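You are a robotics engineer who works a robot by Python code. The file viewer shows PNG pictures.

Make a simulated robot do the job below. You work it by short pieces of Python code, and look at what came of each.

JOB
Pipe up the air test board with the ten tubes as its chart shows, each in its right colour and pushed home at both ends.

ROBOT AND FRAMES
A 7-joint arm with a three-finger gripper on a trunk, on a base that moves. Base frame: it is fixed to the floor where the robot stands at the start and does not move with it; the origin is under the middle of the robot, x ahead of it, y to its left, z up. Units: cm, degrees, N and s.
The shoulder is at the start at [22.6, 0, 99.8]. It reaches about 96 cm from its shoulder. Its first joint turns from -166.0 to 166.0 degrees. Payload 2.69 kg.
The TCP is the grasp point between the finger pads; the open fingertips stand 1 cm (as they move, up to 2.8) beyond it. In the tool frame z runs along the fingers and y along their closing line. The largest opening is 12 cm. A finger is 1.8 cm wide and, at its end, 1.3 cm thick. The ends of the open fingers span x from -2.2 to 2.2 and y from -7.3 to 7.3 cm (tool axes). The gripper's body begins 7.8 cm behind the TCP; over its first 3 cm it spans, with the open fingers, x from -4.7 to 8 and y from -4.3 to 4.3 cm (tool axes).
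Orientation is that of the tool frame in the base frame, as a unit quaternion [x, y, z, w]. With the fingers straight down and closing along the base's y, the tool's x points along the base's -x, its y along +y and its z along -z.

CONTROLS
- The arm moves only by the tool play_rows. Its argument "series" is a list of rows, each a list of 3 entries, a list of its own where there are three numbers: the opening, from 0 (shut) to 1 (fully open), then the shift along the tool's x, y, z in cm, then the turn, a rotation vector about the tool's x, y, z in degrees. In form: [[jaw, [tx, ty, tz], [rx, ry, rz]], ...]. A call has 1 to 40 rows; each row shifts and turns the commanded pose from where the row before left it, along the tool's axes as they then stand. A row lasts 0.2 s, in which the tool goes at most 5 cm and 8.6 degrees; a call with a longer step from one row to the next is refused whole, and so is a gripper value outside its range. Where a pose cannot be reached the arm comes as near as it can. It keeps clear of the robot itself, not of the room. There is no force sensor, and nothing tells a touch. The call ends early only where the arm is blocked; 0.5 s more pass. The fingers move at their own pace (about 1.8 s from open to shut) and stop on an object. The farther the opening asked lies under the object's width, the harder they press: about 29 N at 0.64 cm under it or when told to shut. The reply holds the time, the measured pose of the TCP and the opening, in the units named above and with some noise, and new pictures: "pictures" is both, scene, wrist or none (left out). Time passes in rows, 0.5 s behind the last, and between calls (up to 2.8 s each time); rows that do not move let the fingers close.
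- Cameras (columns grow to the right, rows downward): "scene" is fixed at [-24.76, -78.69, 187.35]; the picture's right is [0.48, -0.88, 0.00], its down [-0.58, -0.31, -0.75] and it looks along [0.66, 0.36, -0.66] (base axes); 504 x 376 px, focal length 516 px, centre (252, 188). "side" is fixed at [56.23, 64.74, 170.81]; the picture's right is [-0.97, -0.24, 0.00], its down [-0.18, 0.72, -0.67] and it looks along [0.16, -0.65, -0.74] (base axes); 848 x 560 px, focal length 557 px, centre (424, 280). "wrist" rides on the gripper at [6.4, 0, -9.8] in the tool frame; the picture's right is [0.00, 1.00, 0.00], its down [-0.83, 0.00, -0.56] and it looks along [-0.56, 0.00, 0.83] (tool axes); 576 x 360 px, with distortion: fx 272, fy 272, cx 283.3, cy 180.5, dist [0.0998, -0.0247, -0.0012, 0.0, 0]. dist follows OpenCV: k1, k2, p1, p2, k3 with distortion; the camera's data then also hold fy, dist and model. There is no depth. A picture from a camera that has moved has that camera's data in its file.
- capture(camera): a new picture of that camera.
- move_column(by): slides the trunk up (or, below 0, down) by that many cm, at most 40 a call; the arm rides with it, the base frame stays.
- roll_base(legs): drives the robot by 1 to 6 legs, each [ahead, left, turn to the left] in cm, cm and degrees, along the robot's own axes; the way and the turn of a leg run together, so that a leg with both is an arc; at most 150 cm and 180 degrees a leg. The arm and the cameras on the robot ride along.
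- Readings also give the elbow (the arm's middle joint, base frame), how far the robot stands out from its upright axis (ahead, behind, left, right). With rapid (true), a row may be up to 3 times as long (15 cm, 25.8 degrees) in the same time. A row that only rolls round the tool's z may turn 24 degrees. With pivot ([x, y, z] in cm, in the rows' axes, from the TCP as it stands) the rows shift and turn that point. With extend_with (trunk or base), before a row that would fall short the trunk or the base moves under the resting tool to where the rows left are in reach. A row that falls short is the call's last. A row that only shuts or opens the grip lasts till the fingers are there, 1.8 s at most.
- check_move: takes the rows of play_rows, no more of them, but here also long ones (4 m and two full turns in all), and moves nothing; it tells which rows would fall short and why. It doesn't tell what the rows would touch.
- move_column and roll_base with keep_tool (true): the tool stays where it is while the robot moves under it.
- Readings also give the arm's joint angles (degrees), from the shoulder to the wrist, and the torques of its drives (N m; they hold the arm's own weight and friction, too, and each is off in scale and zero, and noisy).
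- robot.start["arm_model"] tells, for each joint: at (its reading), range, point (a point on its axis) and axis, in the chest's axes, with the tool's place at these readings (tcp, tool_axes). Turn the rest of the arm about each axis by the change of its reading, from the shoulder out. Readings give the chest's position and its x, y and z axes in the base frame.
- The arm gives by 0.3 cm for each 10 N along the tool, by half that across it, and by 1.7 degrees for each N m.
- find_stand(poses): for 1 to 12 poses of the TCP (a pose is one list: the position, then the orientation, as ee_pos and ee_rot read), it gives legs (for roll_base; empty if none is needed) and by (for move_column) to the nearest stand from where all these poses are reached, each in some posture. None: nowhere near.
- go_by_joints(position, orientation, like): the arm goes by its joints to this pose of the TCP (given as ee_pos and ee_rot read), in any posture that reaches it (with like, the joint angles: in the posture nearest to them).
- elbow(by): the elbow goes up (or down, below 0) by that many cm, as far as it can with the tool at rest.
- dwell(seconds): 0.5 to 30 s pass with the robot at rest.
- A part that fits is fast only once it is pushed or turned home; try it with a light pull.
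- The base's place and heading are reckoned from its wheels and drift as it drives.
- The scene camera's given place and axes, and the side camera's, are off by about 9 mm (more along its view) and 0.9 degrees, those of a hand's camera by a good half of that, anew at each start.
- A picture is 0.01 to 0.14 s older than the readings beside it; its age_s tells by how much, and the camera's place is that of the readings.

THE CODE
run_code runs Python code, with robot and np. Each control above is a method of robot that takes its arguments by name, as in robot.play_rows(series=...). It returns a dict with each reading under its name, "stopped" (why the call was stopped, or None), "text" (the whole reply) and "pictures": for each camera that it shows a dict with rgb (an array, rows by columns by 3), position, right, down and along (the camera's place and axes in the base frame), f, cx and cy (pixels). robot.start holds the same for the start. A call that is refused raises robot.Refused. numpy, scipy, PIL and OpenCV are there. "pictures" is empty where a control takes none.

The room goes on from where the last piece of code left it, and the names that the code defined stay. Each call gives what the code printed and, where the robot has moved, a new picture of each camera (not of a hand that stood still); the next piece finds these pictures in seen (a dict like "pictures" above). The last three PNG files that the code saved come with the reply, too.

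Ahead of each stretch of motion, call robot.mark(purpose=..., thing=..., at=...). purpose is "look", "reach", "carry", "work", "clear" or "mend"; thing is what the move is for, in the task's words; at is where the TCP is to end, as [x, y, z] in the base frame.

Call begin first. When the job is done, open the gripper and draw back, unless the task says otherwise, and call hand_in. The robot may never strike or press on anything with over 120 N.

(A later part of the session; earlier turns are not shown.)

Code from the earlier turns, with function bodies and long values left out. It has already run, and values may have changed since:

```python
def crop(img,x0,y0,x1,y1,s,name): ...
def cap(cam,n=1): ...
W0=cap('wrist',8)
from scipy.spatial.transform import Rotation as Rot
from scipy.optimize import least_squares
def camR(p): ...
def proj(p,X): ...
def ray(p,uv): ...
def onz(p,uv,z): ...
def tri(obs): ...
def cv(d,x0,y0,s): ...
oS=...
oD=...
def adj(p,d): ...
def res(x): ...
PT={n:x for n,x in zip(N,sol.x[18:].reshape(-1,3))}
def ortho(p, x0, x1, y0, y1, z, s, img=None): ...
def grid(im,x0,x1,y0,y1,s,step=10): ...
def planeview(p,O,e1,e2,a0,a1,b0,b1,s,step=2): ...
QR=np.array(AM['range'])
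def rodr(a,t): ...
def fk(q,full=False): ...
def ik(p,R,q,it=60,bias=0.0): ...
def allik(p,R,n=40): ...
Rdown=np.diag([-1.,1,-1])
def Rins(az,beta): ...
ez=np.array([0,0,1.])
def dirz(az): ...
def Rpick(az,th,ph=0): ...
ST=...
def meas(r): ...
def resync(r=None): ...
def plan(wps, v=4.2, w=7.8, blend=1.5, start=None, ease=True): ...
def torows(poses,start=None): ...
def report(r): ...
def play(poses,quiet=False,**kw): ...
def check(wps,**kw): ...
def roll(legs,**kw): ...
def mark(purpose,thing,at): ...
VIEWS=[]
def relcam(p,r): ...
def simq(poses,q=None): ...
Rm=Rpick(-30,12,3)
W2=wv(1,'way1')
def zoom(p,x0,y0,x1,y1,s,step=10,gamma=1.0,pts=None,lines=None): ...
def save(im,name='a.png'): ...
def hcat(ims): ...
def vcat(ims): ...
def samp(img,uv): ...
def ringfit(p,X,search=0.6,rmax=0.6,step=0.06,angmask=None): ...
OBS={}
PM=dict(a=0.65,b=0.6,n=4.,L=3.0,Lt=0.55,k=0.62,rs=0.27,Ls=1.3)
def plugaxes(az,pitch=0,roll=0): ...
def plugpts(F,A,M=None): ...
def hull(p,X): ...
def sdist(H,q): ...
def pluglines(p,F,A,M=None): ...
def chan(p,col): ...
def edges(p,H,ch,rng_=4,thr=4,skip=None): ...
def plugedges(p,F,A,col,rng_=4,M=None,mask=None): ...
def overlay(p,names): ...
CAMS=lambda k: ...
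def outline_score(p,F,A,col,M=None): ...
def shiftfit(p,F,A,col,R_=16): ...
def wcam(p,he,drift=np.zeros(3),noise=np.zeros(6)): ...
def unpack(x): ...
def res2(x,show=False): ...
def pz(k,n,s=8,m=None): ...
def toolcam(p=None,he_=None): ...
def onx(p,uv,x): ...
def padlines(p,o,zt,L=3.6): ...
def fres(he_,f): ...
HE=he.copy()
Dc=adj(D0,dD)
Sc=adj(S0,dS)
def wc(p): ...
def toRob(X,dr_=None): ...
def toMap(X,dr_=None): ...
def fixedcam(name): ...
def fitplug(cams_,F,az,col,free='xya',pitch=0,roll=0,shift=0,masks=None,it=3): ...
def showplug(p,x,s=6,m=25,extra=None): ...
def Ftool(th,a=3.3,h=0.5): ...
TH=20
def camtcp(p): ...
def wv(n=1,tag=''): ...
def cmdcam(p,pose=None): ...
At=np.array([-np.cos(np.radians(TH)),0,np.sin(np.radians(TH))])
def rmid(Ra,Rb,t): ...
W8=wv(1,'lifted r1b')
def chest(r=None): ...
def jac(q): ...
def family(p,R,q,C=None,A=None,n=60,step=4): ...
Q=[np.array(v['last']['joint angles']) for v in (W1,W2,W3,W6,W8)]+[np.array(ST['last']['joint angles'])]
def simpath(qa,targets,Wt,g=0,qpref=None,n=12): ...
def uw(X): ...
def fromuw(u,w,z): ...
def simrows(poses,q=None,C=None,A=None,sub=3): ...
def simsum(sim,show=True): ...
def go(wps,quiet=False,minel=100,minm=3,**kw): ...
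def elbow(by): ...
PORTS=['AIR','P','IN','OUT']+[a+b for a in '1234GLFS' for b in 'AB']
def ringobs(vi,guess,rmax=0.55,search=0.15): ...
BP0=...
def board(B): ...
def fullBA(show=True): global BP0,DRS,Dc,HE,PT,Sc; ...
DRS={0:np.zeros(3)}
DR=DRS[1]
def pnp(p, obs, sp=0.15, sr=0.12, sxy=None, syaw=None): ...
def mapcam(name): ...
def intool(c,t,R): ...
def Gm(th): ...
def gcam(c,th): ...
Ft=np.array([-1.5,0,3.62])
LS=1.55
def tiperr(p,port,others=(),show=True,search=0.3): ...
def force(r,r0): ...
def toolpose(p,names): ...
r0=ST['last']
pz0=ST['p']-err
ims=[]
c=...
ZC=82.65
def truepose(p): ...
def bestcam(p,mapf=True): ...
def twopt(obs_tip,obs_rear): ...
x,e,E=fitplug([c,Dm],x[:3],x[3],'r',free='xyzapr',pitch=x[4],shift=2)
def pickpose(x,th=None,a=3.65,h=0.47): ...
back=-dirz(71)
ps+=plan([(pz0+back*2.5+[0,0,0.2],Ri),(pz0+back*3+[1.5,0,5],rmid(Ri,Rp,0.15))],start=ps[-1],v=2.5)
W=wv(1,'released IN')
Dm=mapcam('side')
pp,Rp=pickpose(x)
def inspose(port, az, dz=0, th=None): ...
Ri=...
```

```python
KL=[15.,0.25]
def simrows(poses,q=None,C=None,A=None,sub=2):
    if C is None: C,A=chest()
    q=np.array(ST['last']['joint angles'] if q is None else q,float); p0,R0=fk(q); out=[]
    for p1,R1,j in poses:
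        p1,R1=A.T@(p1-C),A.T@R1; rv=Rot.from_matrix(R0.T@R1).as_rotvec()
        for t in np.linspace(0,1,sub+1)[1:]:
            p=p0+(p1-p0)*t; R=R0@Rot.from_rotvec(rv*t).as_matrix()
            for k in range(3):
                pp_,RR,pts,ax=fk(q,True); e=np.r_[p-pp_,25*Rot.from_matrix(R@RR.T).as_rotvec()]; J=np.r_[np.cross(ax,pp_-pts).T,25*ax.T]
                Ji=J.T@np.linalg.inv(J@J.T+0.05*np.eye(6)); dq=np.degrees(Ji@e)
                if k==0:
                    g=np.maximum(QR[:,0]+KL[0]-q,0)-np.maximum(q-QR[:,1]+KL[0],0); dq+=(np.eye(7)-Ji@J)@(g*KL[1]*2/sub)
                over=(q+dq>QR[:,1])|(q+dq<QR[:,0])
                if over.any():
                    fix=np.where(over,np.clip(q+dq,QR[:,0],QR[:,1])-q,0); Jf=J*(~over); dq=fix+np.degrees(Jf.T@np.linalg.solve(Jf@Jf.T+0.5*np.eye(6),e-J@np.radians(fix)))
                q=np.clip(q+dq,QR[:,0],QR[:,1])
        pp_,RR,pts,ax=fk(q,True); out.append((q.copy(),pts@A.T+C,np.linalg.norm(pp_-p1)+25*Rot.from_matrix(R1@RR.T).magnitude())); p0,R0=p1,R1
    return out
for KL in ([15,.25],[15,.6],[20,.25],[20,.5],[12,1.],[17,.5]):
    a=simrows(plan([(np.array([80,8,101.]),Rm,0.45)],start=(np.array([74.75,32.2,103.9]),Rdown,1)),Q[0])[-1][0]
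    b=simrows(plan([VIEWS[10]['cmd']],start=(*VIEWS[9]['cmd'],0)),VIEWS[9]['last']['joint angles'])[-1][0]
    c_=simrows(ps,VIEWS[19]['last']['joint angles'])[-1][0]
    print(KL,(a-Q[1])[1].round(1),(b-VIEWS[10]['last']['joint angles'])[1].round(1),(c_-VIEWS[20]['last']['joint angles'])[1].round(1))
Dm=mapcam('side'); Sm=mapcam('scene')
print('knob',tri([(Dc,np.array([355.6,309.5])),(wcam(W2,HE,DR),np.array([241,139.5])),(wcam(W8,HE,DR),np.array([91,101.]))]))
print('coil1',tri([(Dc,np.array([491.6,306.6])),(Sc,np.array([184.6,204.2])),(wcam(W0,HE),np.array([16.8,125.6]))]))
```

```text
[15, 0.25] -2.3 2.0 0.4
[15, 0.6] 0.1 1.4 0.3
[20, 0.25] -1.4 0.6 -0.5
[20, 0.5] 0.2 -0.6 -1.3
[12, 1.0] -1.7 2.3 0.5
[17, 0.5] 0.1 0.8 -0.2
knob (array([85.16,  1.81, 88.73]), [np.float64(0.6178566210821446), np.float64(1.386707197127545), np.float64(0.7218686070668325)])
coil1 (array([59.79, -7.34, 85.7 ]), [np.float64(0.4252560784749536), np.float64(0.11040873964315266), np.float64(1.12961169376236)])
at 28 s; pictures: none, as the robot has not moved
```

```python
KL=[19,0.5]
UU=dirz(BP0['th']); WW=dirz(BP0['th']+90); UW=np.array([UU,WW,ez])
cTL=tri([(Dc,np.array([340,88.])),(Sc,np.array([366.3,99.]))])[0]; cBL=tri([(Dc,oD['chart']),(Sc,oS['chart'])])[0]; cBR=onz(Sc,(444.5,272),82.1)
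print(uw(cTL),uw(cBL),uw(cBR),[uw(onz(Sc,q,82.1)) for q in((217.6,76.6),(73,142),(498,238))],uw(onz(Dc,(630,163),82.1)))
BOX={'table':(49.6,115.5,-56,62,78,82.1),'wall':(116,130,-100,100,0,250),'board':(56,88.5,-19.5,33.6,82,83.1),'Pblk':(60,67,17.3,21,83,85.8),'AIRblk':(59.8,64.8,27.3,30.5,83,85.9),'reg':(73.8,86.4,27.3,30.4,83,86.4)}
for i in range(4):
    w=BP0['wV']-i*BP0['pV']; BOX['v%d'%(i+1)]=(57,67.2,w-1.6,w+1.6,83,86.0); w=BP0['wC']-i*BP0['pC']; BOX['c%d'%(i+1)]=(74.6,85.6,w-1.5,w+1.5,83,86.2)
DONE={'IN'}; TUBES={}
def sdbox(X,b):
    lo=np.array(b[0::2]); hi=np.array(b[1::2]); q=np.maximum(lo-X,X-hi); return np.linalg.norm(np.maximum(q,0),axis=1)+np.minimum(q.max(1),0)
def sdcyl(X,c,r,top):
    q=np.c_[np.linalg.norm(X[:,:2]-c[:2],axis=1)-r,X[:,2]-top]; return np.linalg.norm(np.maximum(q,0),axis=1)+np.minimum(q.max(1),0)
def boxpts(x0,x1,y0,y1,z0,z1,d=1.0):
    g=np.array(np.meshgrid(*[np.linspace(a,b,max(2,int(np.ceil(abs(b-a)/d))+1)) for a,b in((x0,x1),(y0,y1),(z0,z1))])).reshape(3,-1).T
    return g[((g==g.min(0))|(g==g.max(0))).any(1)]
_hc={}
def handpts(o):
    o=round(o,1)
    if o in _hc: return _hc[o]
    L=[];nm=[]
    def add(P_,r,n): L.append(np.c_[P_,np.full(len(P_),r)]); nm.extend([n]*len(P_))
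    for x0,x1,s in((-.9,.9,-1),(.4,2.2,1),(-2.2,-.4,1)):
        add(boxpts(x0,x1,s*o/2,s*(o/2+1.35),-1.2,2.75,0.9),0,'tip')
        for x_ in(x0+.6,x1-.6):
            add(np.array([[x_,s*(o/2+1.2),-1.9]]),0.95,'knuckle')
            add(np.linspace([x_,s*(o/2+1.2),-2.5],[x_,s*2.9,-7.5],7),0.7,'link')
    add(boxpts(-2.7,2.7,-4.3,4.3,-12.5,-7.8,1.1),0,'body'); add(boxpts(-4.7,-2.7,-2.6,2.6,-13.5,-8.6,1.0),0,'box')
    add(np.array([[7.2,0,-10.9]]),2.1,'cam'); add(np.linspace([3,0,-13],[6,0,-12],4),1.0,'cam')
    add(np.linspace([0,0,-14],[0,0,-20],5),3.8,'wrist'); add(np.array([[0,0,-23.5]]),5.0,'wrist')
    _hc[o]=(np.vstack(L),np.array(nm)); return _hc[o]
def bodypts(pose,sim):
    H,nm=handpts(max(pose[2]*12,1.3)); X=pose[0]+H[:,:3]@pose[1].T; r=H[:,3]
    if sim is not None:
        J=sim[1]; X=np.r_[X,np.linspace(J[5],J[4],9),np.linspace(J[4],J[3],4),[J[3]],np.linspace(J[3],J[1],10)]; r=np.r_[r,[3.9]*9,[4.5]*4,7,[5.5]*10]; nm=np.r_[nm,['forearm']*13,['elbow'],['upper']*10]
    Z=rodr(ez,np.radians(DR[2])); c=np.array([70,0,0.]); X=(X-c)@Z.T+c+[DR[0],DR[1],0]
    return X@UW.T,r,nm
def clearance(poses,sim=None,skip=(),top=5,show=True):
    best={}
    n_=np.cross(cBR-cBL,cTL-cBL); n_/=np.linalg.norm(n_); e1=(cBR-cBL)/np.linalg.norm(cBR-cBL); e2=np.cross(n_,e1); CH=UW@np.array([e1,e2,n_]).T
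    for i,ps_ in enumerate(poses):
        X,r,nm=bodypts(ps_,None if sim is None else sim[i]); D={k:sdbox(X,b) for k,b in BOX.items()}
        D['knob']=sdcyl(X,uw([85.1,1.8,0]),1.3,88.9)
        D['chart']=sdbox((X-uw(cBL))@CH,(0,np.linalg.norm(cBR-cBL),0,np.linalg.norm(cTL-cBL),-.3,.3))
        for n in PORTS:
            if n not in skip: D[n]=sdcyl(X,uw(PT[n]),0.8,PT[n][2]+(3.2 if n in DONE else 0))
        for n,T in TUBES.items():
            if n not in skip: D['~'+n]=np.linalg.norm(X[:,None]-T[None],axis=2).min(1)-0.3
        for k,d in D.items():
            d=d-r; j=d.argmin()
            if k not in best or d[j]<best[k][0]: best[k]=(round(float(d[j]),1),str(nm[j]),i)
    o=sorted(best.items(),key=lambda kv:kv[1][0])
    if show: print('  clear(%d rows):'%len(poses),'; '.join('%s %.1f %s@%d'%(k,*v) for k,v in o[:top]))
    return dict(o)
def test(ps,skip=(),q=None,C=None,A=None):
    sim=simrows(ps,q,C,A); a=simsum(sim); b=clearance(ps,sim,skip); return sim,a,b
def run(ps,skip=(),minc=-0.15,mint=-9):
    sim,a,b=test(ps,skip)
    bad=[k for k,v in b.items() if (k[0]!='~' and v[0]<(minc if v[1] in('tip','knuckle','box','link','body','cam') else 1.5)) or (k[0]=='~' and v[0]<mint)]
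    if bad or a[2]>0.4: raise RuntimeError('path refused by my own test: %s %s'%(bad,a[2]))
    return play(ps)
def go(wps,skip=(),minc=-0.15,mint=-9,**kw): return run(plan(wps,**kw),skip,minc,mint)
mark('reach','red tube',pp)
r=go([(pp+[-2,-1.5,9],rmid(ST['R'],Rp,0.8),0.22),(pp+[0,0,3],Rp)])
W=wv(1,'hover r1a'); c=bestcam(W); Dm=mapcam('side')
x1,e,E=fitplug([c],x[:3],x[3],'r',shift=10); print(x1,e)
save(showplug(c,x1,7,40),'a.png')
```

```text
[110.35  -8.99 108.55] [95.27 -8.74 82.55] [ 94.98 -51.03  82.1 ] [array([117.09,  68.29,  82.1 ]), array([51.72, 67.26, 82.1 ]), array([116.29, -54.38,  82.1 ])] [ 51.83 -54.73  82.1 ]
  sim: min elbow z 111.5, end elbow [ 68.02 -10.69 111.49], end q [ 49. 109. -95.  87. -90.  87. -90.], margins [76.  9. 52. 56. 74. 28. 79.], reach err 0.00
  clear(13 rows): table 3.1 tip@12; IN 3.2 tip@2; knob 6.4 tip@0; reg 6.5 tip@3; board 8.7 tip@11
t 31.3 pos [103.91   1.54  88.56] err [ 0.05 -0.07  0.04] rot err [-0.1  -0.09  0.37] open 2.6 stopped None
  q [49.5, 109.5, -94.5, 87.7, -90.4, 86.2, -89.9] elbow [68.27, -10.79, 111.68] chest z 99.91
  view 21 hover r1a cam-cmd [-0.05 -0.06  0.04] [ 0.07 -0.13  0.47]
[105.76  -0.2   82.65 -56.01   0.     0.  ] 0.5033410493178805
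at 31 s; pictures: scene, wrist, side, a.png
```

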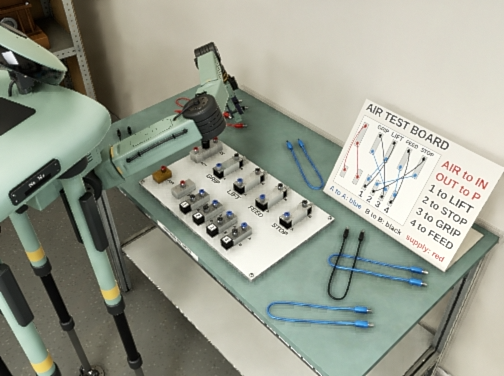

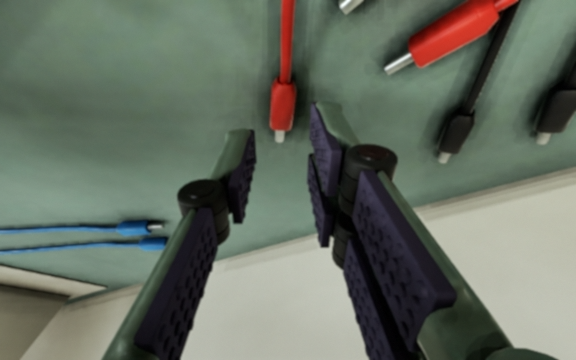

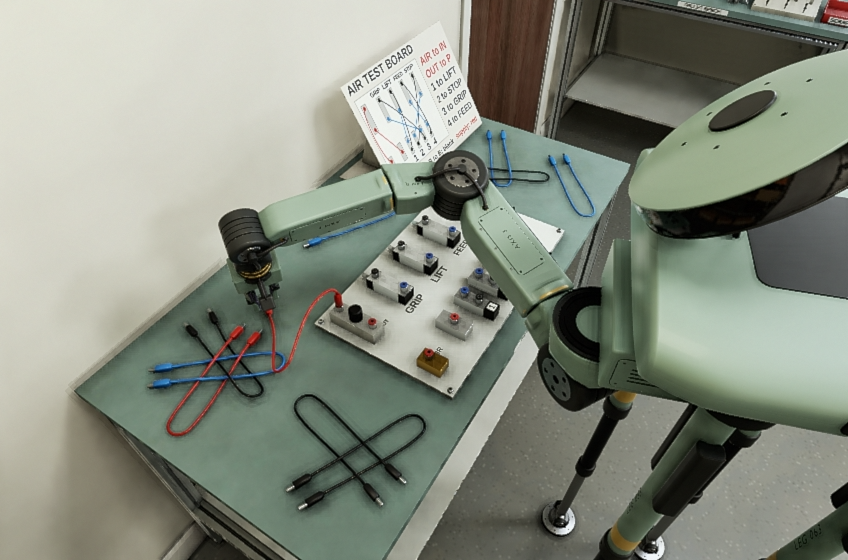

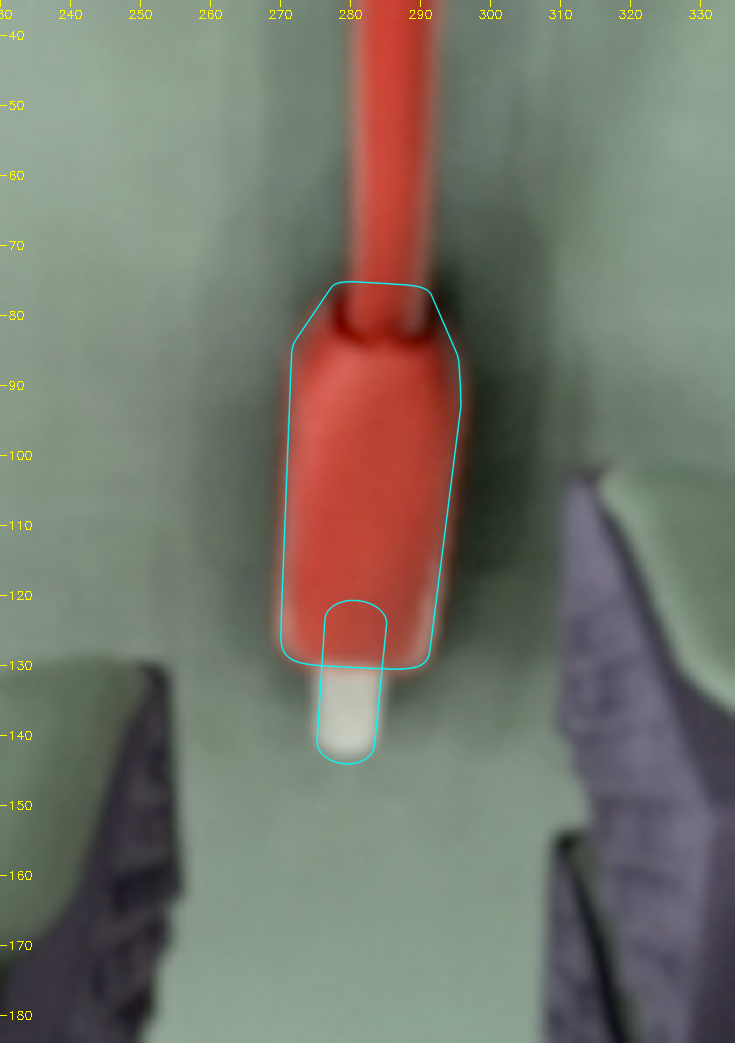

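```python
def grab(x1,W,thing,a=3.65,h=0.47,th=None,minc=-0.15):
    pp,Rp=pickpose(x1,th,a,h); t,R=truepose(W); pc=pp-(t-ST['p']); Rc=ST['R']@R.T@Rp
    mark('reach',thing,pc)
    ps=plan([(pc+[0,0,1.3],Rc),(pc,Rc)],v=1.8,blend=0.4); ps.append((pc,Rc,ps[-1][2])); ps.append((pc,Rc,0.0))
    return run(ps,minc=minc)
def inhand(Wg,col,Wh=None,x1=None,th=None):
    global Ft,At
    th=TH if th is None else th
    cw=gcam(toolcam(Wg,HE),th); Fg=Gm(th)@Ftool(th,3.65,0.47)
    xa,e,E=fitplug([cw],Fg,0,col,free='xya',shift=5); print('  in hand (z fixed)',Gm(th).T@xa[:3],round(xa[3],1),round(e,2))
    xb,e,E=fitplug([cw],xa[:3],xa[3],col,free='xyza'); print('  in hand (z free) ',Gm(th).T@xb[:3],round(xb[3],1),round(e,2))
    if Wh is not None:
        ch=gcam(intool(cmdcam(Wh),*Wg['cmd']),th); xc,e,E=fitplug([cw,ch],xa[:3],xa[3],col,free='xyza',shift=3); print('  in hand (2 views)',Gm(th).T@xc[:3],round(xc[3],1),round(e,2))
    Ft=Gm(th).T@xa[:3]; At=Gm(th).T@dirz(xa[3]*0.5)
    return showplug(cw,xa,7,15)
Wh=W; r=grab(x1,W,'red tube'); Wg=wv(1,'shut r1a')
save(inhand(Wg,'r',Wh))
for az in (60,71,80):
    pi_,Ri=inspose('AIR',az,2.5)
    test(plan([(ST['p']+[-1,0.5,6],ST['R']),(np.array([90,3,104.]),rmid(ST['R'],Ri,0.5)),(pi_+[1,0,4],Ri),(pi_-[0,0,4],Ri)]),skip=['AIR'])
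```

```text
sim: min elbow z 109.1, end elbow [ 68.94 -10.84 109.09], end q [ 48. 105. -95.  87. -94.  88. -85.], margins [115.  16.  52.  60.  70.  27.  84.], reach err 0.00
  clear(6 rows): table 0.0 tip@3; board 7.6 knuckle@4; reg 8.8 body@5; IN 8.8 body@5; knob 12.0 body@3
t 33.3 pos [103.9    1.91  85.28] err [ 0.02  0.16 -0.19] rot err [-0.12 -0.02  0.45] open 1.34 stopped None
  q [48.0, 107.6, -97.2, 87.4, -92.0, 85.7, -84.8] elbow [68.8, -10.41, 110.25] chest z 99.91
  view 22 shut r1a cam-cmd [ 0.03  0.1  -0.02] [-0.07  0.09  0.39]
  in hand (z fixed) [-1.31  0.    3.53] -0.1 0.64
  in hand (z free)  [-1.56  0.    3.95] 0.1 0.55
  in hand (2 views) [-1.52  0.01  3.88] 0.1 0.5
  sim: min elbow z 76.6, end elbow [27.33 -9.79 76.64], end q [132.  49. -78. 141. -54.  83. -45.], margins [32. 14. 52.  6. 73. 20. 86.], reach err 0.00
  clear(19 rows): AIRblk 0.7 tip@18; table 1.8 tip@0; P 2.2 link@18; 1B 2.2 box@18; Pblk 2.4 box@18
  sim: min elbow z 79.6, end elbow [ 29.53 -13.72  79.58], end q [124.  54. -78. 135. -48.  85. -53.], margins [40. 14. 52. 12. 73. 18. 86.], reach err 0.00
  clear(18 rows): AIRblk 0.7 tip@17; table 1.5 forearm@17; 1A 2.2 box@17; 1B 2.2 box@17; v3 2.3 forearm@17
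  sim: min elbow z 82.7, end elbow [ 31.62 -16.72  82.67], end q [117.  60. -79. 129. -42.  87. -60.], margins [47. 14. 52. 18. 73. 16. 86.], reach err 0.00
  clear(18 rows): AIRblk 0.7 tip@17; table 0.8 forearm@17; v3 1.5 forearm@17; 1A 2.3 box@17; 1B 2.3 box@17
at 33 s; pictures: scene, wrist, side, a.png
```

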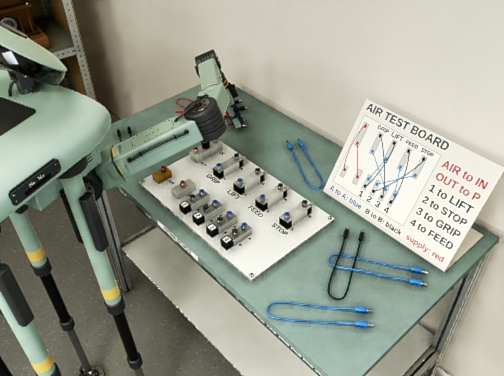

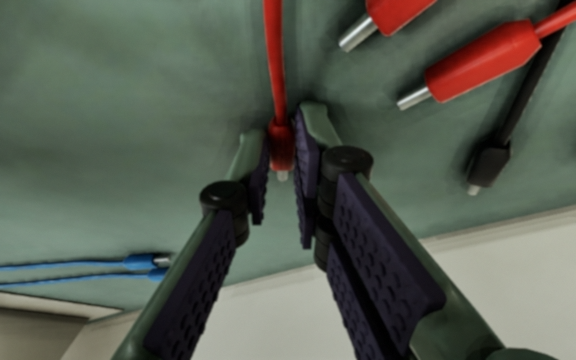

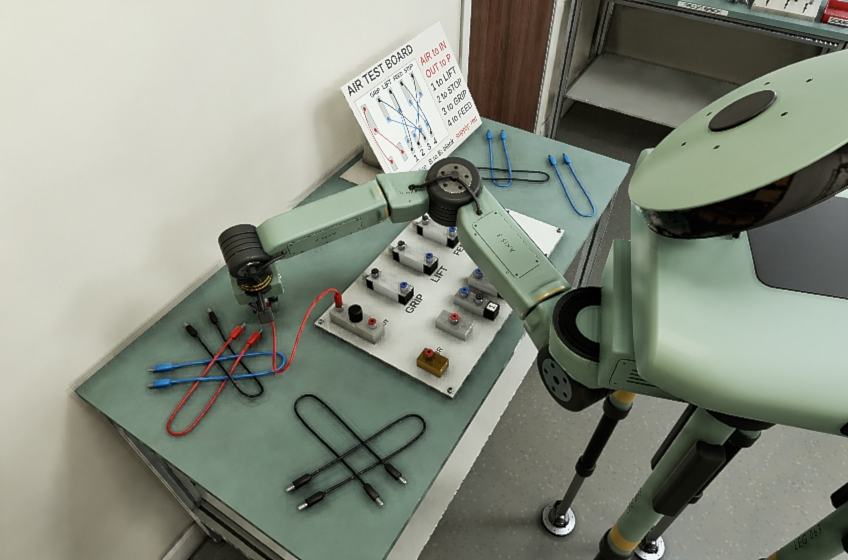

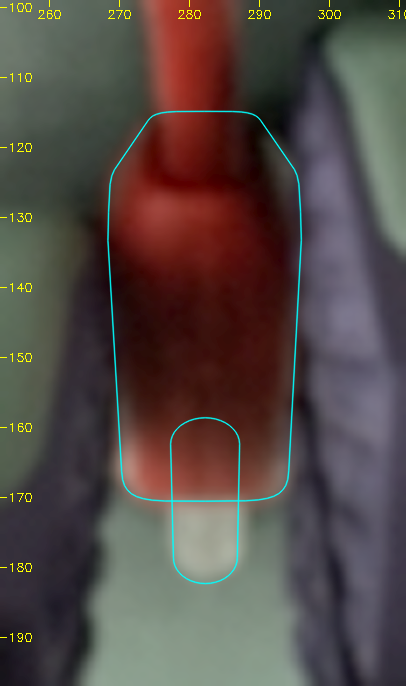

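```python
Ft=np.array([-1.43,0,3.63])
def bestq(p,R,q=None,zel=112,C=None,A=None,show=True):
    q=np.array(ST['last']['joint angles'] if q is None else q); best=None
    for qq,el in family(p,R,q,C,A,step=3):
        mg=np.minimum(qq-QR[:,0],QR[:,1]-qq); mg[3]=30
        c=np.sum(np.maximum(20-mg,0)**2)*0.5+max(zel-el[2],0)**2+0.002*np.sum((qq-q)**2)
        if best is None or c<best[0]: best=(c,qq,el)
    if show: print('  bestq',best[1].round(0),best[2])
    return best[1]
def jpath(qa,qb,jaw,C=None,A=None,n=20):
    if C is None: C,A=chest()
    ps=[];sim=[]
    for t in np.linspace(0,1,n+1)[1:]:
        q=qa+(qb-qa)*t; p,R,pts,ax=fk(q,True); ps.append((A@p+C,A@R,jaw)); sim.append((q,pts@A.T+C,0))
    return ps,sim
def jtest(p,R,qa=None,skip=(),zel=112,qb=None,jaw=None,guess=None):
    qa=np.array(ST['last']['joint angles'] if qa is None else qa)
    if qb is None:
        qs=guess if guess is not None else simrows(plan([(p,R)],start=(*[(A_@a+C_ if i==0 else A_@a) for C_,A_ in [chest()] for i,a in enumerate(fk(qa))],0)),qa)[-1][0]
        qb=bestq(p,R,qs,zel)
    ps,sim=jpath(qa,qb,ST['jaw'] if jaw is None else jaw); print('  joint path uwz',[uw(x[0]).round(0).tolist() for x in ps[1::3]]); simsum(sim)
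    return qb,clearance(ps,sim,skip)
def jgo(p,R,qb,skip=()):
    qb,b=jtest(p,R,qb=qb,skip=skip)
    bad=[k for k,v in b.items() if k[0]!='~' and v[0]<1.0]
    if bad: raise RuntimeError('joint path refused by my own test %s'%bad)
    r=robot.go_by_joints(position=[float(v) for v in p],orientation=[float(v) for v in Rot.from_matrix(R).as_quat()],like=[float(v) for v in qb])
    ST['p'],ST['R'],ST['last']=np.array(p),R,r; report(r)
    if r['stopped']: print(r['text']); resync(r); raise RuntimeError('stopped')
    return r
pi_,Ri=inspose('AIR',75,3.5)
ps=plan([(ST['p']+[-3,1,12],rmid(ST['R'],Ri,0.15))]); sim,_,_=test(ps)
qb,_=jtest(pi_,Ri,sim[-1][0])
test(plan([(pi_-[0,0,5],Ri)],start=(pi_,Ri,0)),['AIR'],qb);
```

```text
sim: min elbow z 110.6, end elbow [ 66.62 -11.83 112.16], end q [ 52. 109. -80.  82. -80.  98. -85.], margins [112.  15.  52.  60.  74.  17.  86.], reach err 0.00
  clear(5 rows): table 1.7 tip@0; board 8.1 tip@0; IN 8.8 body@0; reg 9.6 knuckle@0; knob 12.3 body@0
  bestq [124. 107. -92. 132.  -5.  66. -95.] [ 26.95 -17.76 110.14]
  joint path uwz [[92.0, 32.0, 95.0], [87.0, 29.0, 93.0], [82.0, 26.0, 91.0], [76.0, 25.0, 91.0], [71.0, 25.0, 91.0], [66.0, 25.0, 93.0], [63.0, 26.0, 95.0]]
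  sim: min elbow z 110.1, end elbow [ 26.95 -17.76 110.14], end q [124. 107. -92. 132.  -5.  66. -95.], margins [40. 15. 55. 15. 88. 19. 77.], reach err 0.00
  clear(20 rows): IN -0.6 tip@5; knob -0.1 tip@8; OUT 1.2 tip@11; reg 1.4 tip@9; AIR 3.6 tip@16
  sim: min elbow z 107.6, end elbow [ 27.58 -18.81 107.58], end q [ 122.  103. -100.  132.  -11.   63.  -98.], margins [ 41.  19.  47.  15. 153.  50.  74.], reach err 0.00
  clear(3 rows): AIRblk 0.9 tip@2; 1B 2.3 box@2; P 2.4 box@2; 1A 2.4 box@2; Pblk 2.6 box@2
at 33 s; pictures: none, as the robot has not moved
```

```python
HOLD=[True]
_bodypts=bodypts
def bodypts(pose,sim):
    X,r,nm=_bodypts(pose,sim)
    if HOLD[0]:
        Y=pose[0]+np.array([Ft+At*s for s in(-2.5,-1.5,-0.6,0.4,1.25)])@pose[1].T; Y=np.array([toMap(y) for y in Y])@UW.T
        X=np.r_[X,Y]; r=np.r_[r,[.55,.55,.55,.28,.28]]; nm=np.r_[nm,['plug']*5]
    return X,r,nm
def run(ps,skip=(),minc=-0.15,mint=-9):
    sim,a,b=test(ps,skip)
    bad=[k for k,v in b.items() if (k[0]!='~' and v[0]<(-0.45 if v[1]=='plug' else minc if v[1] in('tip','knuckle','box','link','body','cam') else 1.5)) or (k[0]=='~' and v[0]<mint)]
    if bad or a[2]>0.4: raise RuntimeError('path refused by my own test: %s %s'%(bad,a[2]))
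    return play(ps)
pi_,Ri=inspose('AIR',75,7)
ps=plan([(ST['p']+[-1,0.3,5],ST['R']),(np.array([94,2,103.]),rmid(ST['R'],Ri,0.3))]); sim,_,_=test(ps)
qb,_=jtest(pi_,Ri,sim[-1][0],zel=114)
test(plan([(pi_-[0,0,8.5],Ri)],start=(pi_,Ri,0)),['AIR'],qb);
```

```text
sim: min elbow z 110.9, end elbow [ 61.29 -15.77 112.58], end q [ 63. 109. -69.  87. -66. 101. -78.], margins [101.  14.  52.  59.  73.  14.  87.], reach err 0.00
  clear(7 rows): table 1.6 plug@0; IN 7.9 tip@3; board 8.3 tip@0; reg 8.8 tip@2; knob 11.7 tip@4
  bestq [125. 107. -86. 131.  -3.  68. -91.] [ 26.48 -17.27 110.81]
  joint path uwz [[86.0, 30.0, 101.0], [82.0, 28.0, 99.0], [78.0, 26.0, 98.0], [73.0, 25.0, 97.0], [69.0, 25.0, 97.0], [66.0, 25.0, 97.0], [63.0, 26.0, 98.0]]
  sim: min elbow z 110.8, end elbow [ 26.48 -17.27 110.81], end q [125. 107. -86. 131.  -3.  68. -91.], margins [ 39.  15.  61.  16. 101.  16.  81.], reach err 0.00
  clear(20 rows): IN 3.4 plug@5; knob 4.0 plug@7; OUT 4.7 plug@9; reg 5.5 plug@10; AIR 5.8 plug@16
  sim: min elbow z 106.7, end elbow [ 27.35 -18.9  106.68], end q [122. 102. -99. 132. -13.  63. -97.], margins [ 40.  18.  48.  15. 151.  48.  75.], reach err 0.00
  clear(4 rows): AIRblk -0.2 plug@3; 1B 2.3 box@3; P 2.4 box@3; 1A 2.4 box@3; board 2.6 plug@3
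at 33 s; pictures: none, as the robot has not moved
```

```python
pi_,Ri=inspose('AIR',75,8)
mark('carry','red tube',pi_-[0,0,9.5])
r=go([(ST['p']+[-1,0.3,5],ST['R']),(np.array([93,1,106.]),rmid(ST['R'],Ri,0.3))])
qb,_=jtest(pi_,Ri,zel=114); r=jgo(pi_,Ri,qb)
r=go([(pi_-[0,0,5.8],Ri)],v=3)
W=wv(1,'over AIR')
err,c,t,R,o=tiperr(W,'AIR',[],search=0.6)
Dm=mapcam('side')
save(hcat([zoom(W,240,110,330,230,7,gamma=.6,pts=proj(c,[PT['AIR']])),zoom(Dm,300,260,480,400,5,step=20)]),'a.png')
```

```text
sim: min elbow z 110.8, end elbow [ 60.49 -15.59 114.02], end q [ 64. 111. -67.  85. -64. 104. -80.], margins [100.  13.  52.  59.  73.  11.  86.], reach err 0.00
  clear(8 rows): table 1.5 plug@0; board 8.3 tip@0; IN 8.3 tip@3; reg 9.1 tip@2; knob 12.1 tip@4
t 35.4 pos [ 93.     0.94 105.95] err [ 0.   -0.06 -0.05] rot err [-0.32  0.28  0.49] open 1.34 stopped None
  q [64.3, 111.7, -68.3, 84.6, -63.5, 103.2, -80.7] elbow [60.42, -15.38, 114.31] chest z 99.91
  bestq [125. 108. -85. 131.  -2.  68. -91.] [ 26.41 -17.09 111.21]
  joint path uwz [[86.0, 29.0, 104.0], [82.0, 27.0, 102.0], [78.0, 26.0, 100.0], [73.0, 25.0, 99.0], [69.0, 25.0, 98.0], [66.0, 25.0, 98.0], [63.0, 26.0, 99.0]]
  sim: min elbow z 111.2, end elbow [ 26.41 -17.09 111.21], end q [125. 108. -85. 131.  -2.  68. -91.], margins [ 39.  12.  62.  16. 104.  14.  81.], reach err 0.00
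  clear(20 rows): IN 5.8 plug@5; knob 6.1 plug@8; OUT 6.6 plug@10; AIR 7.0 plug@16; reg 7.2 plug@11
  joint path uwz [[86.0, 29.0, 104.0], [82.0, 27.0, 102.0], [78.0, 26.0, 100.0], [73.0, 25.0, 99.0], [69.0, 25.0, 98.0], [66.0, 25.0, 98.0], [63.0, 26.0, 99.0]]
  sim: min elbow z 111.2, end elbow [ 26.41 -17.09 111.21], end q [125. 108. -85. 131.  -2.  68. -91.], margins [ 39.  12.  62.  16. 104.  14.  81.], reach err 0.00
  clear(20 rows): IN 5.8 plug@5; knob 6.1 plug@8; OUT 6.6 plug@10; AIR 7.0 plug@16; reg 7.2 plug@11
Traceback (most recent call last):
  File "code43", line 5, in <module>
    qb,_=jtest(pi_,Ri,zel=114); r=jgo(pi_,Ri,qb)
                                  ~~~^^^^^^^^^^^
  File "code41", line 28, in jgo
    r=robot.go_by_joints(position=[float(v) for v in p],orientation=[float(v) for v in Rot.from_matrix(R).as_quat()],like=[float(v) for v in qb])
Refused: it found no way there; nothing moved
at 35 s; pictures: scene, wrist, side
```

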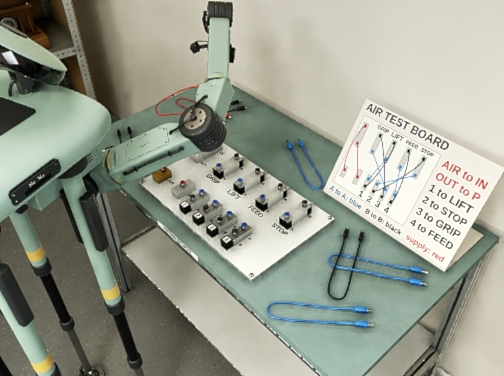

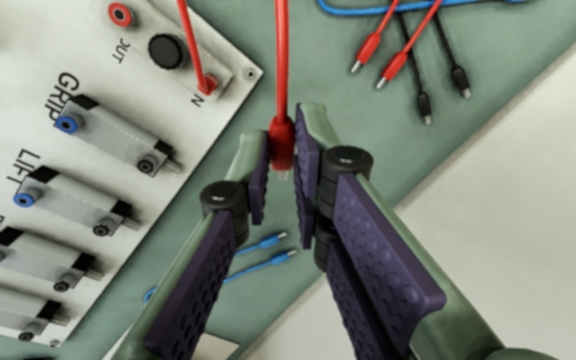

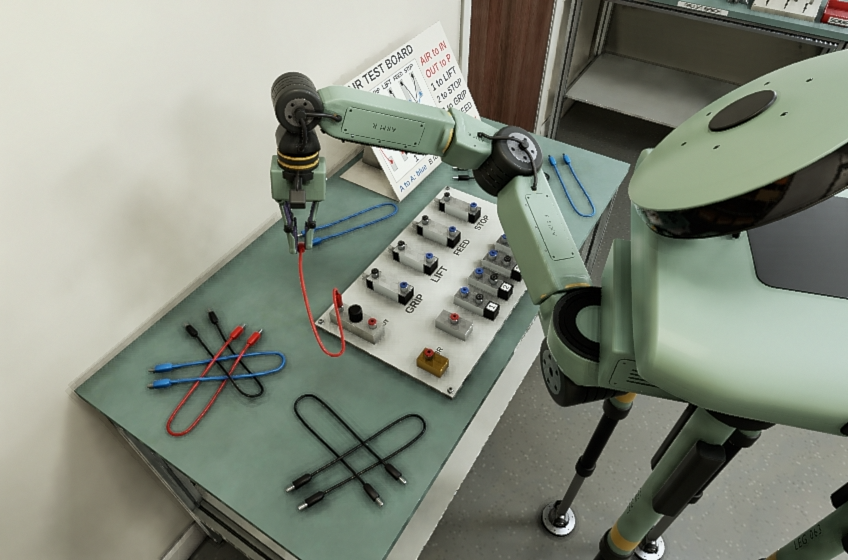

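```python
W=wv(1,'above board'); vi=len(VIEWS)-1
def autorings(vi,names,search=0.4,thr=0.06):
    p=VIEWS[vi]; c0=wcam(p,HE,DR); o={}
    for n in names:
        Y=(PT[n]-c0['position'])@camR(c0); uv=proj(c0,PT[n])[0]
        if Y[2]<3 or abs(Y[0]/Y[2])>1.1 or abs(Y[1]/Y[2])>.7 or not(8<uv[0]<568 and 8<uv[1]<352): continue
        uv,Y,cs=ringfit(c0,PT[n],search,rmax=0.45 if n[-1]=='B' else 0.55,step=0.07)
        if cs<thr: o[n]=uv
    print('  rings',list(o)); return o
OBS[vi]=autorings(vi,[n for n in PORTS if n not in DONE]); OBS[20]=autorings(20,['OUT','GA','GB'])
fullBA(False); DR=DRS[1]
BOX['table']=(51.6,116.5,-55,68,78,82.1); BOX['wall']=(117,130,-100,100,0,250)
mark('carry','red tube',ST['p'])
r=roll([[0,12.6,-32]],keep_tool=True)
```

```text
view 23 above board cam-cmd [ 0.14 -0.25  0.03] [-0.23  0.2   0.42]
  rings ['OUT', 'GA', 'GB', 'LA', 'LB', 'FB']
  rings ['OUT', 'GA', 'GB']
cost 24.006719908348146 he [0.06 0.18 0.38 0.04 0.17 0.42] drs [[ 0.   -0.    0.  ]
 [ 0.53  0.08  0.25]] {'th': -18.602, 'uVA': 65.404, 'uVB': 61.993, 'wV': 12.088, 'pV': 6.248, 'uCA': 76.469, 'uCB': 83.719, 'wC': 17.605, 'pC': 9.85, 'uIN': 84.315, 'uOUT': 76.263, 'wR': 28.868, 'uAIR': 63.447, 'wAIR': 28.916, 'uP': 63.689, 'wP': 19.104, 'zV': 86.997, 'zC': 87.428, 'zR': 87.624, 'zA': 87.108}
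t: 40.5
ee_pos: [92.81, 0.19, 106.02]
ee_rot: [0.57, 0.817, 0.089, -0.002]
opening: 1.34
joint angles: [33.3, 113.9, -70.5, 84.9, -61.2, 100.9, -81.4]
joint torques: [-0.82, 17.78, 8.62, -3.96, 0.05, -0.27, 0.05]
elbow: [59.58, -15.73, 115.56]
trunk travel left (down, up): [-57.5, 3.8]
robot x, y, heading: [24.23, 24.56, -32.7]
stands out: [76.0, 30.6, 30.6, 30.6]
chest position: [34.58, 17.84, 99.73]
chest axes: [[0.8441, -0.5362, 0.0], [0.5362, 0.8441, 0.0], [0.0, 0.0, 1.0]]
at 40 s; pictures: scene, wrist, side
```

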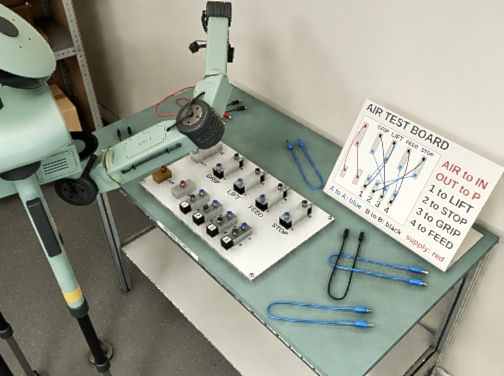

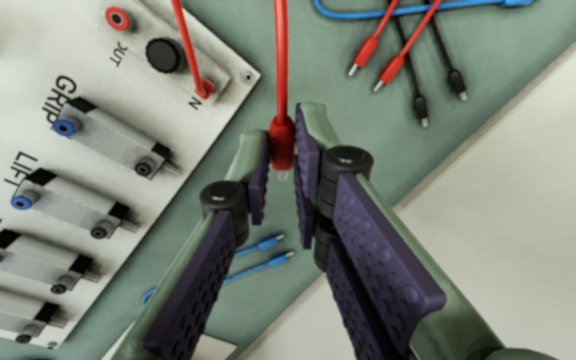

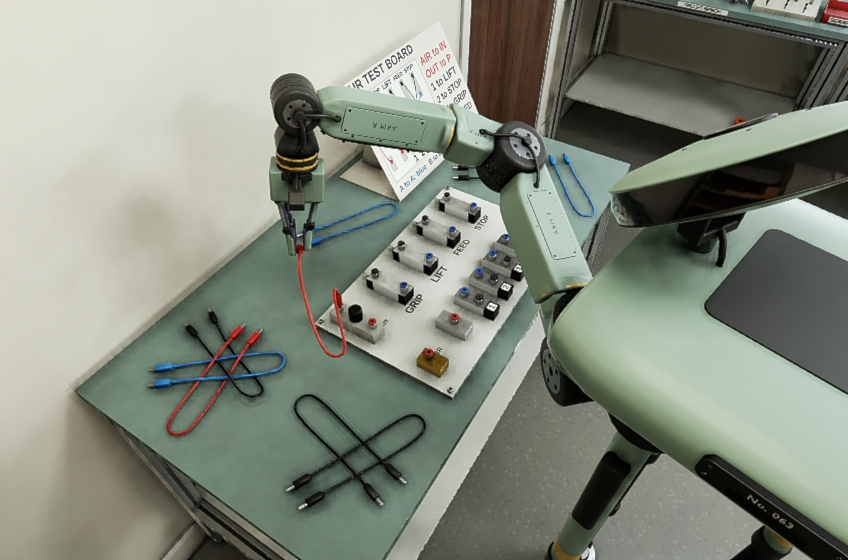

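```python
def reloc(vi,names=None,search=1.3):
    global DR
    p=VIEWS[vi]; o=autorings(vi,names or [n for n in PORTS if n not in DONE],search,thr=0.08)
    if not o: print('no rings'); return
    D0_=DR.copy()
    def f(d):
        c=wcam(p,HE,d[:3],np.r_[0,0,d[3],d[4],d[5],0]); return np.r_[((proj(c,[PT[n] for n in o])-np.array(list(o.values())))/0.3).ravel(),(d[:3]-D0_)/[1,1,.5],d[3:]/.1]
    s=least_squares(f,np.r_[DR,0,0,0],loss='soft_l1'); print('  drift',DR,'->',s.x,'res',np.abs(s.fun[:-6]).max()*.3)
    DR=s.x[:3].copy(); DRS[ST['epoch']]=DR; p['DR']=DR; OBS[vi]=o
W=wv(1,'after turn'); reloc(len(VIEWS)-1)
pi_,Ri=inspose('AIR',75,8)
mark('carry','red tube',pi_-[0,0,9.5])
qb,_=jtest(pi_,Ri,zel=114); r=jgo(pi_,Ri,qb)
r=go([(pi_-[0,0,5.8],Ri)],v=3)
W=wv(1,'over AIR')
err,c,t,R,o=tiperr(W,'AIR',[],search=0.6)
Dm=mapcam('side')
save(hcat([zoom(W,240,110,330,230,7,gamma=.6,pts=proj(c,[PT['AIR']])),zoom(Dm,300,260,480,400,5,step=20)]),'a.png')
```

```text
view 24 after turn cam-cmd [ 0.01 -0.06  0.  ] [0.09 0.05 0.02]
  rings ['OUT', 'GA', 'GB', 'LA', 'LB']
  drift [0.53 0.08 0.25] -> [ 0.89  0.81  0.95 -0.04  0.02 -0.01] res 0.14806652271172993
  bestq [ 93. 107. -84. 130.  -2.  69. -90.] [ 26.06 -17.6  110.52]
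  joint path uwz [[86.0, 28.0, 104.0], [82.0, 26.0, 101.0], [78.0, 25.0, 99.0], [73.0, 24.0, 98.0], [69.0, 24.0, 98.0], [66.0, 24.0, 98.0], [63.0, 25.0, 99.0]]
  sim: min elbow z 110.5, end elbow [ 26.06 -17.6  110.52], end q [ 93. 107. -84. 130.  -2.  69. -90.], margins [ 71.  10.  63.  17. 106.  16.  82.], reach err 0.00
  clear(20 rows): IN 5.4 plug@5; knob 5.7 plug@8; OUT 6.2 plug@10; reg 6.9 plug@11; AIR 7.0 plug@16
  joint path uwz [[86.0, 28.0, 104.0], [82.0, 26.0, 101.0], [78.0, 25.0, 99.0], [73.0, 24.0, 98.0], [69.0, 24.0, 98.0], [66.0, 24.0, 98.0], [63.0, 25.0, 99.0]]
  sim: min elbow z 110.5, end elbow [ 26.06 -17.6  110.52], end q [ 93. 107. -84. 130.  -2.  69. -90.], margins [ 71.  10.  63.  17. 106.  16.  82.], reach err 0.00
  clear(20 rows): IN 5.4 plug@5; knob 5.7 plug@8; OUT 6.2 plug@10; reg 6.9 plug@11; AIR 7.0 plug@16
t 43.2 pos [67.77  3.54 99.27] err [-0.05 -0.02  0.03] rot err [0.01 0.34 0.06] open 1.34 stopped None
  q [92.3, 102.3, -82.8, 130.7, -6.5, 69.2, -84.8] elbow [26.13, -18.42, 108.04] chest z 100.06
  sim: min elbow z 105.6, end elbow [ 26.17 -18.99 105.6 ], end q [ 92.  99. -91. 132. -13.  66. -89.], margins [ 72.  22.  56.  15. 151.  46.  83.], reach err 0.00
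  clear(4 rows): AIR 2.2 plug@3; AIRblk 3.4 plug@3; P 5.4 box@3; 1B 5.8 box@3; 1A 5.9 box@3
t 44.5 pos [67.81  3.44 93.49] err [-0.01 -0.12  0.05] rot err [ 0.08 -0.12  0.15] open 1.34 stopped None
  q [91.7, 99.2, -91.1, 132.0, -12.5, 66.6, -89.2] elbow [26.19, -18.87, 105.36] chest z 99.72
  view 25 over AIR cam-cmd [-0.21 -0.21 -0.22] [ 0.05 -0.17  0.08]
  ring AIR [285.2  196.64] 0.005
  pnp [-0.03  0.12  0.06  0.02  0.    0.01] 0.02 tip-port (u,w,z) [-0.18 -0.15  2.04] axis [ 0.  0. -1.]
at 44 s; pictures: scene, wrist, side, a.png
```

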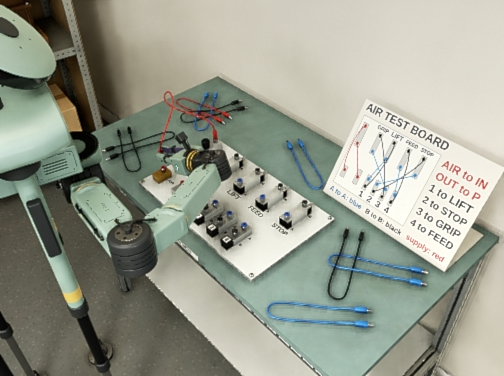

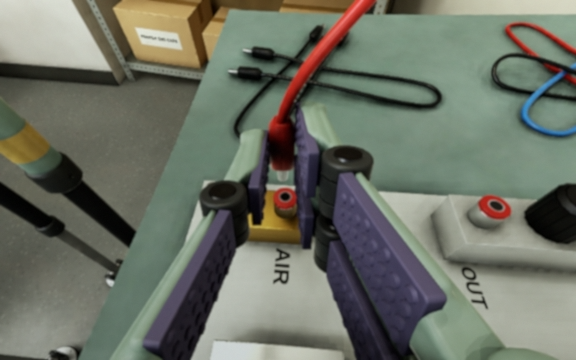

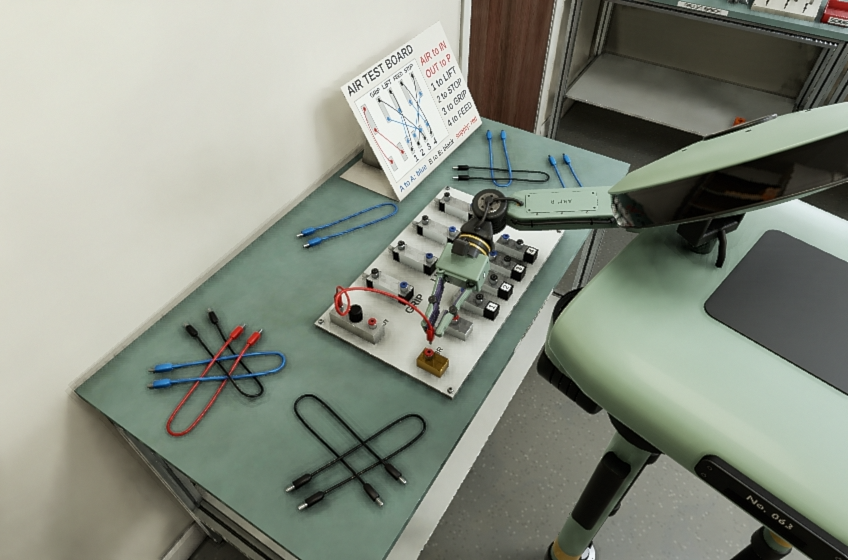

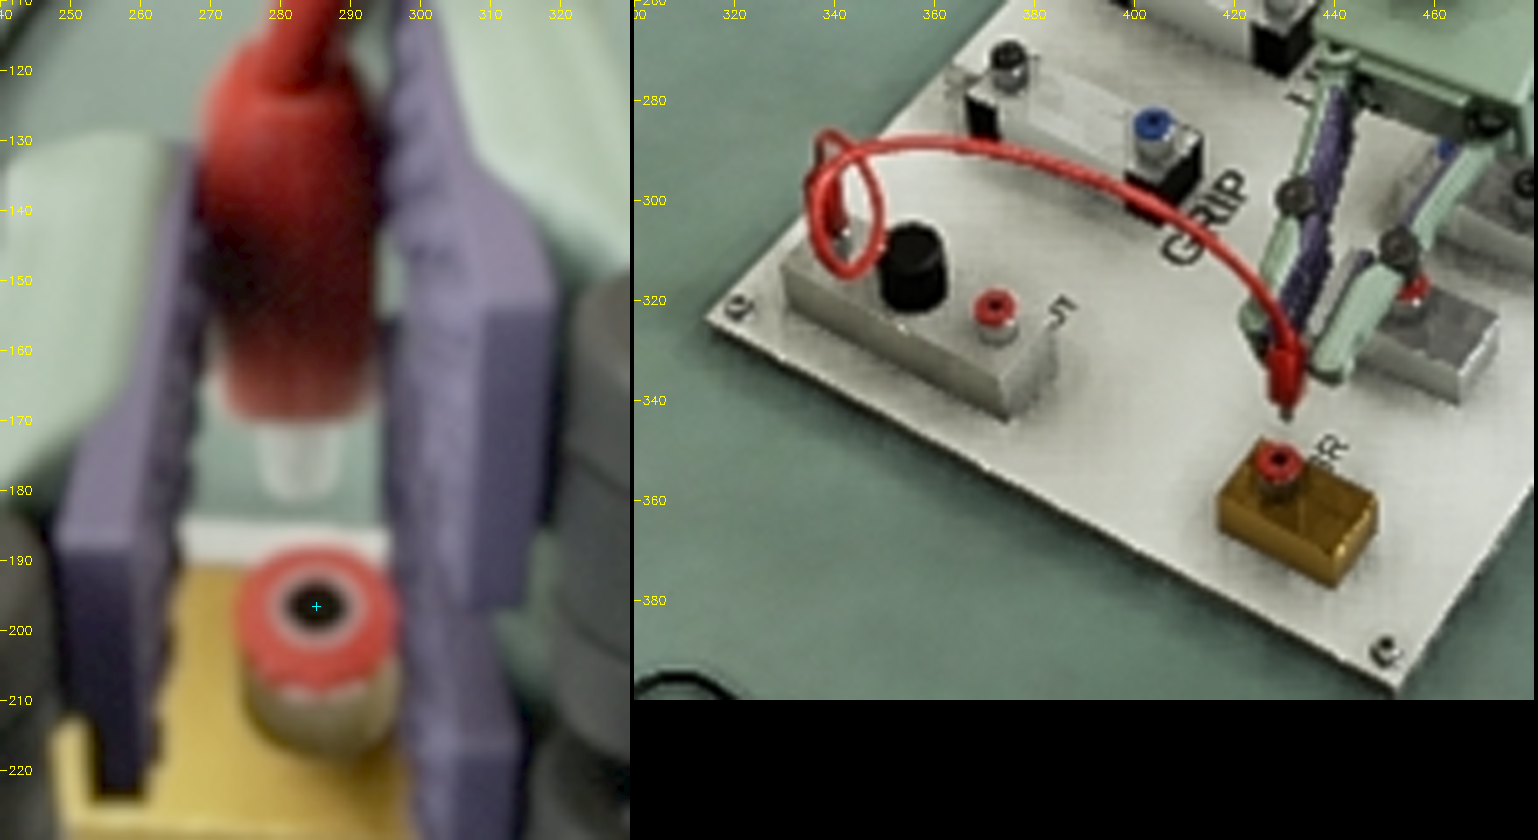

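```python
err,c,t,R,o=tiperr(W,'AIR',['OUT'],search=0.6); OBS[len(VIEWS)-1]=o
def sidecheck(W,t,R,col,th=None):
    th=TH if th is None else th
    Dm=mapcam('side'); cd=gcam(intool(Dm,t,R),th); cw=gcam(toolcam(W,HE),th); Fg=Gm(th)@Ft
    xg,e,E=fitplug([cw,cd],Fg,0,col,free='xyza'); print('  wrist+side',Gm(th).T@xg[:3],round(xg[3],1),round(e,2),'vs',Ft)
    x0=np.r_[Fg,0,0,0]
    return hcat([showplug(cw,x0,7,12),showplug(cd,x0,18,10)]),Gm(th).T@xg[:3]
im,F2=sidecheck(W,t,R,'r'); save(im)
```

```text
ring AIR [285.2  196.64] 0.005  ring OUT [496.33 205.71] 0.02
  pnp [-0.08  0.01  0.22  0.04  0.08 -0.28] 0.27 tip-port (u,w,z) [-0.17 -0.27  2.2 ] axis [ 0.  0. -1.]
  wrist+side [-1.42  0.01  3.72] 0.5 0.75 vs [-1.43  0.    3.63]
at 44 s; pictures: a.png
```

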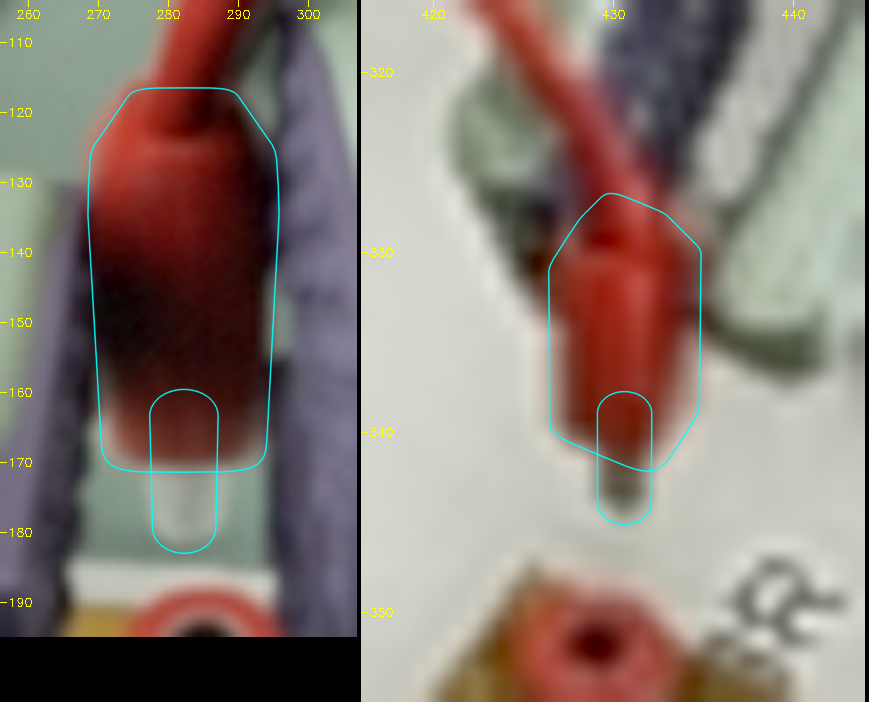

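```python
def insert(port,err,thing,others=(),depth=-2.5,first=-0.75,fmax=7.5):
    global pz0,r0
    e=rodr(ez,-np.radians(DR[2]))@err; r0=ST['last']; pz0=ST['p']-e; R=ST['R']; sk=[port]
    mark('work',thing,pz0-[0,0,1.55])
    ps=plan([(pz0+[0,0,0.7],R)],v=1.2,ease=False); ps+=[(pz0+[0,0,z],R,0.0) for z in(0.2,-0.3,first)]
    r=play(ps,quiet=True); F=force(r,r0); print('  entered: F',F,'err',meas(r)[0]-ST['p'],'open',r['opening'])
    if abs(F[2])>fmax:
        W=wv(1,'stuck '+port); save(zoom(W,240,100,330,220,7,gamma=.6),'a.png'); raise RuntimeError('load too high at the mouth')
    return push(port,others,depth)
def push(port,others=(),depth=-2.5):
    R=ST['R']; z0=ST['p'][2]-pz0[2]; n=max(int(np.ceil((z0-depth)/0.45)),1)
    r=play([(pz0+[0,0,z],R,0.0) for z in np.linspace(z0,depth,n+1)[1:]],quiet=True); F=force(r,r0); print('  pushed: F',F,'err',meas(r)[0]-ST['p'],'open',r['opening'])
    W=wv(1,'home '+port)
    if others:
        c,t,Rr,d,e=toolpose(W,others); print('  tip-port',uw(t+Rr@(Ft+At*LS)-PT[port]))
    return W
Ft=np.array([-1.41,0,3.68]); err,c,t,R,o=tiperr(W,'AIR',['OUT'],search=0.6)
Wp=insert('AIR',err,'red tube',['OUT'])
Dm=mapcam('side'); u=proj(Dm,PT['AIR'])[0]
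save(hcat([zoom(Wp,250,110,320,200,7,gamma=.6),zoom(VIEWS[16],250,110,320,200,7,gamma=.6),zoom(Dm,u[0]-20,u[1]-25,u[0]+20,u[1]+15,15)]),'a.png')
```

```text
ring AIR [285.2  196.64] 0.005  ring OUT [496.33 205.71] 0.02
  pnp [-0.08  0.01  0.22  0.04  0.08 -0.28] 0.27 tip-port (u,w,z) [-0.18 -0.22  2.2 ] axis [ 0.  0. -1.]
  entered: F [ 1.24  0.09 -5.14] err [-0.06 -0.01  0.13] open 1.34
  pushed: F [ -1.01   3.56 -27.39] err [-0.15 -0.03  0.79] open 1.34
  view 26 home AIR cam-cmd [-0.12 -0.29  0.6 ] [ 1.4  -0.72 -0.09]
  tip-port [ 0.12  0.1  -1.85]
at 47 s; pictures: scene, wrist, side, a.png
```

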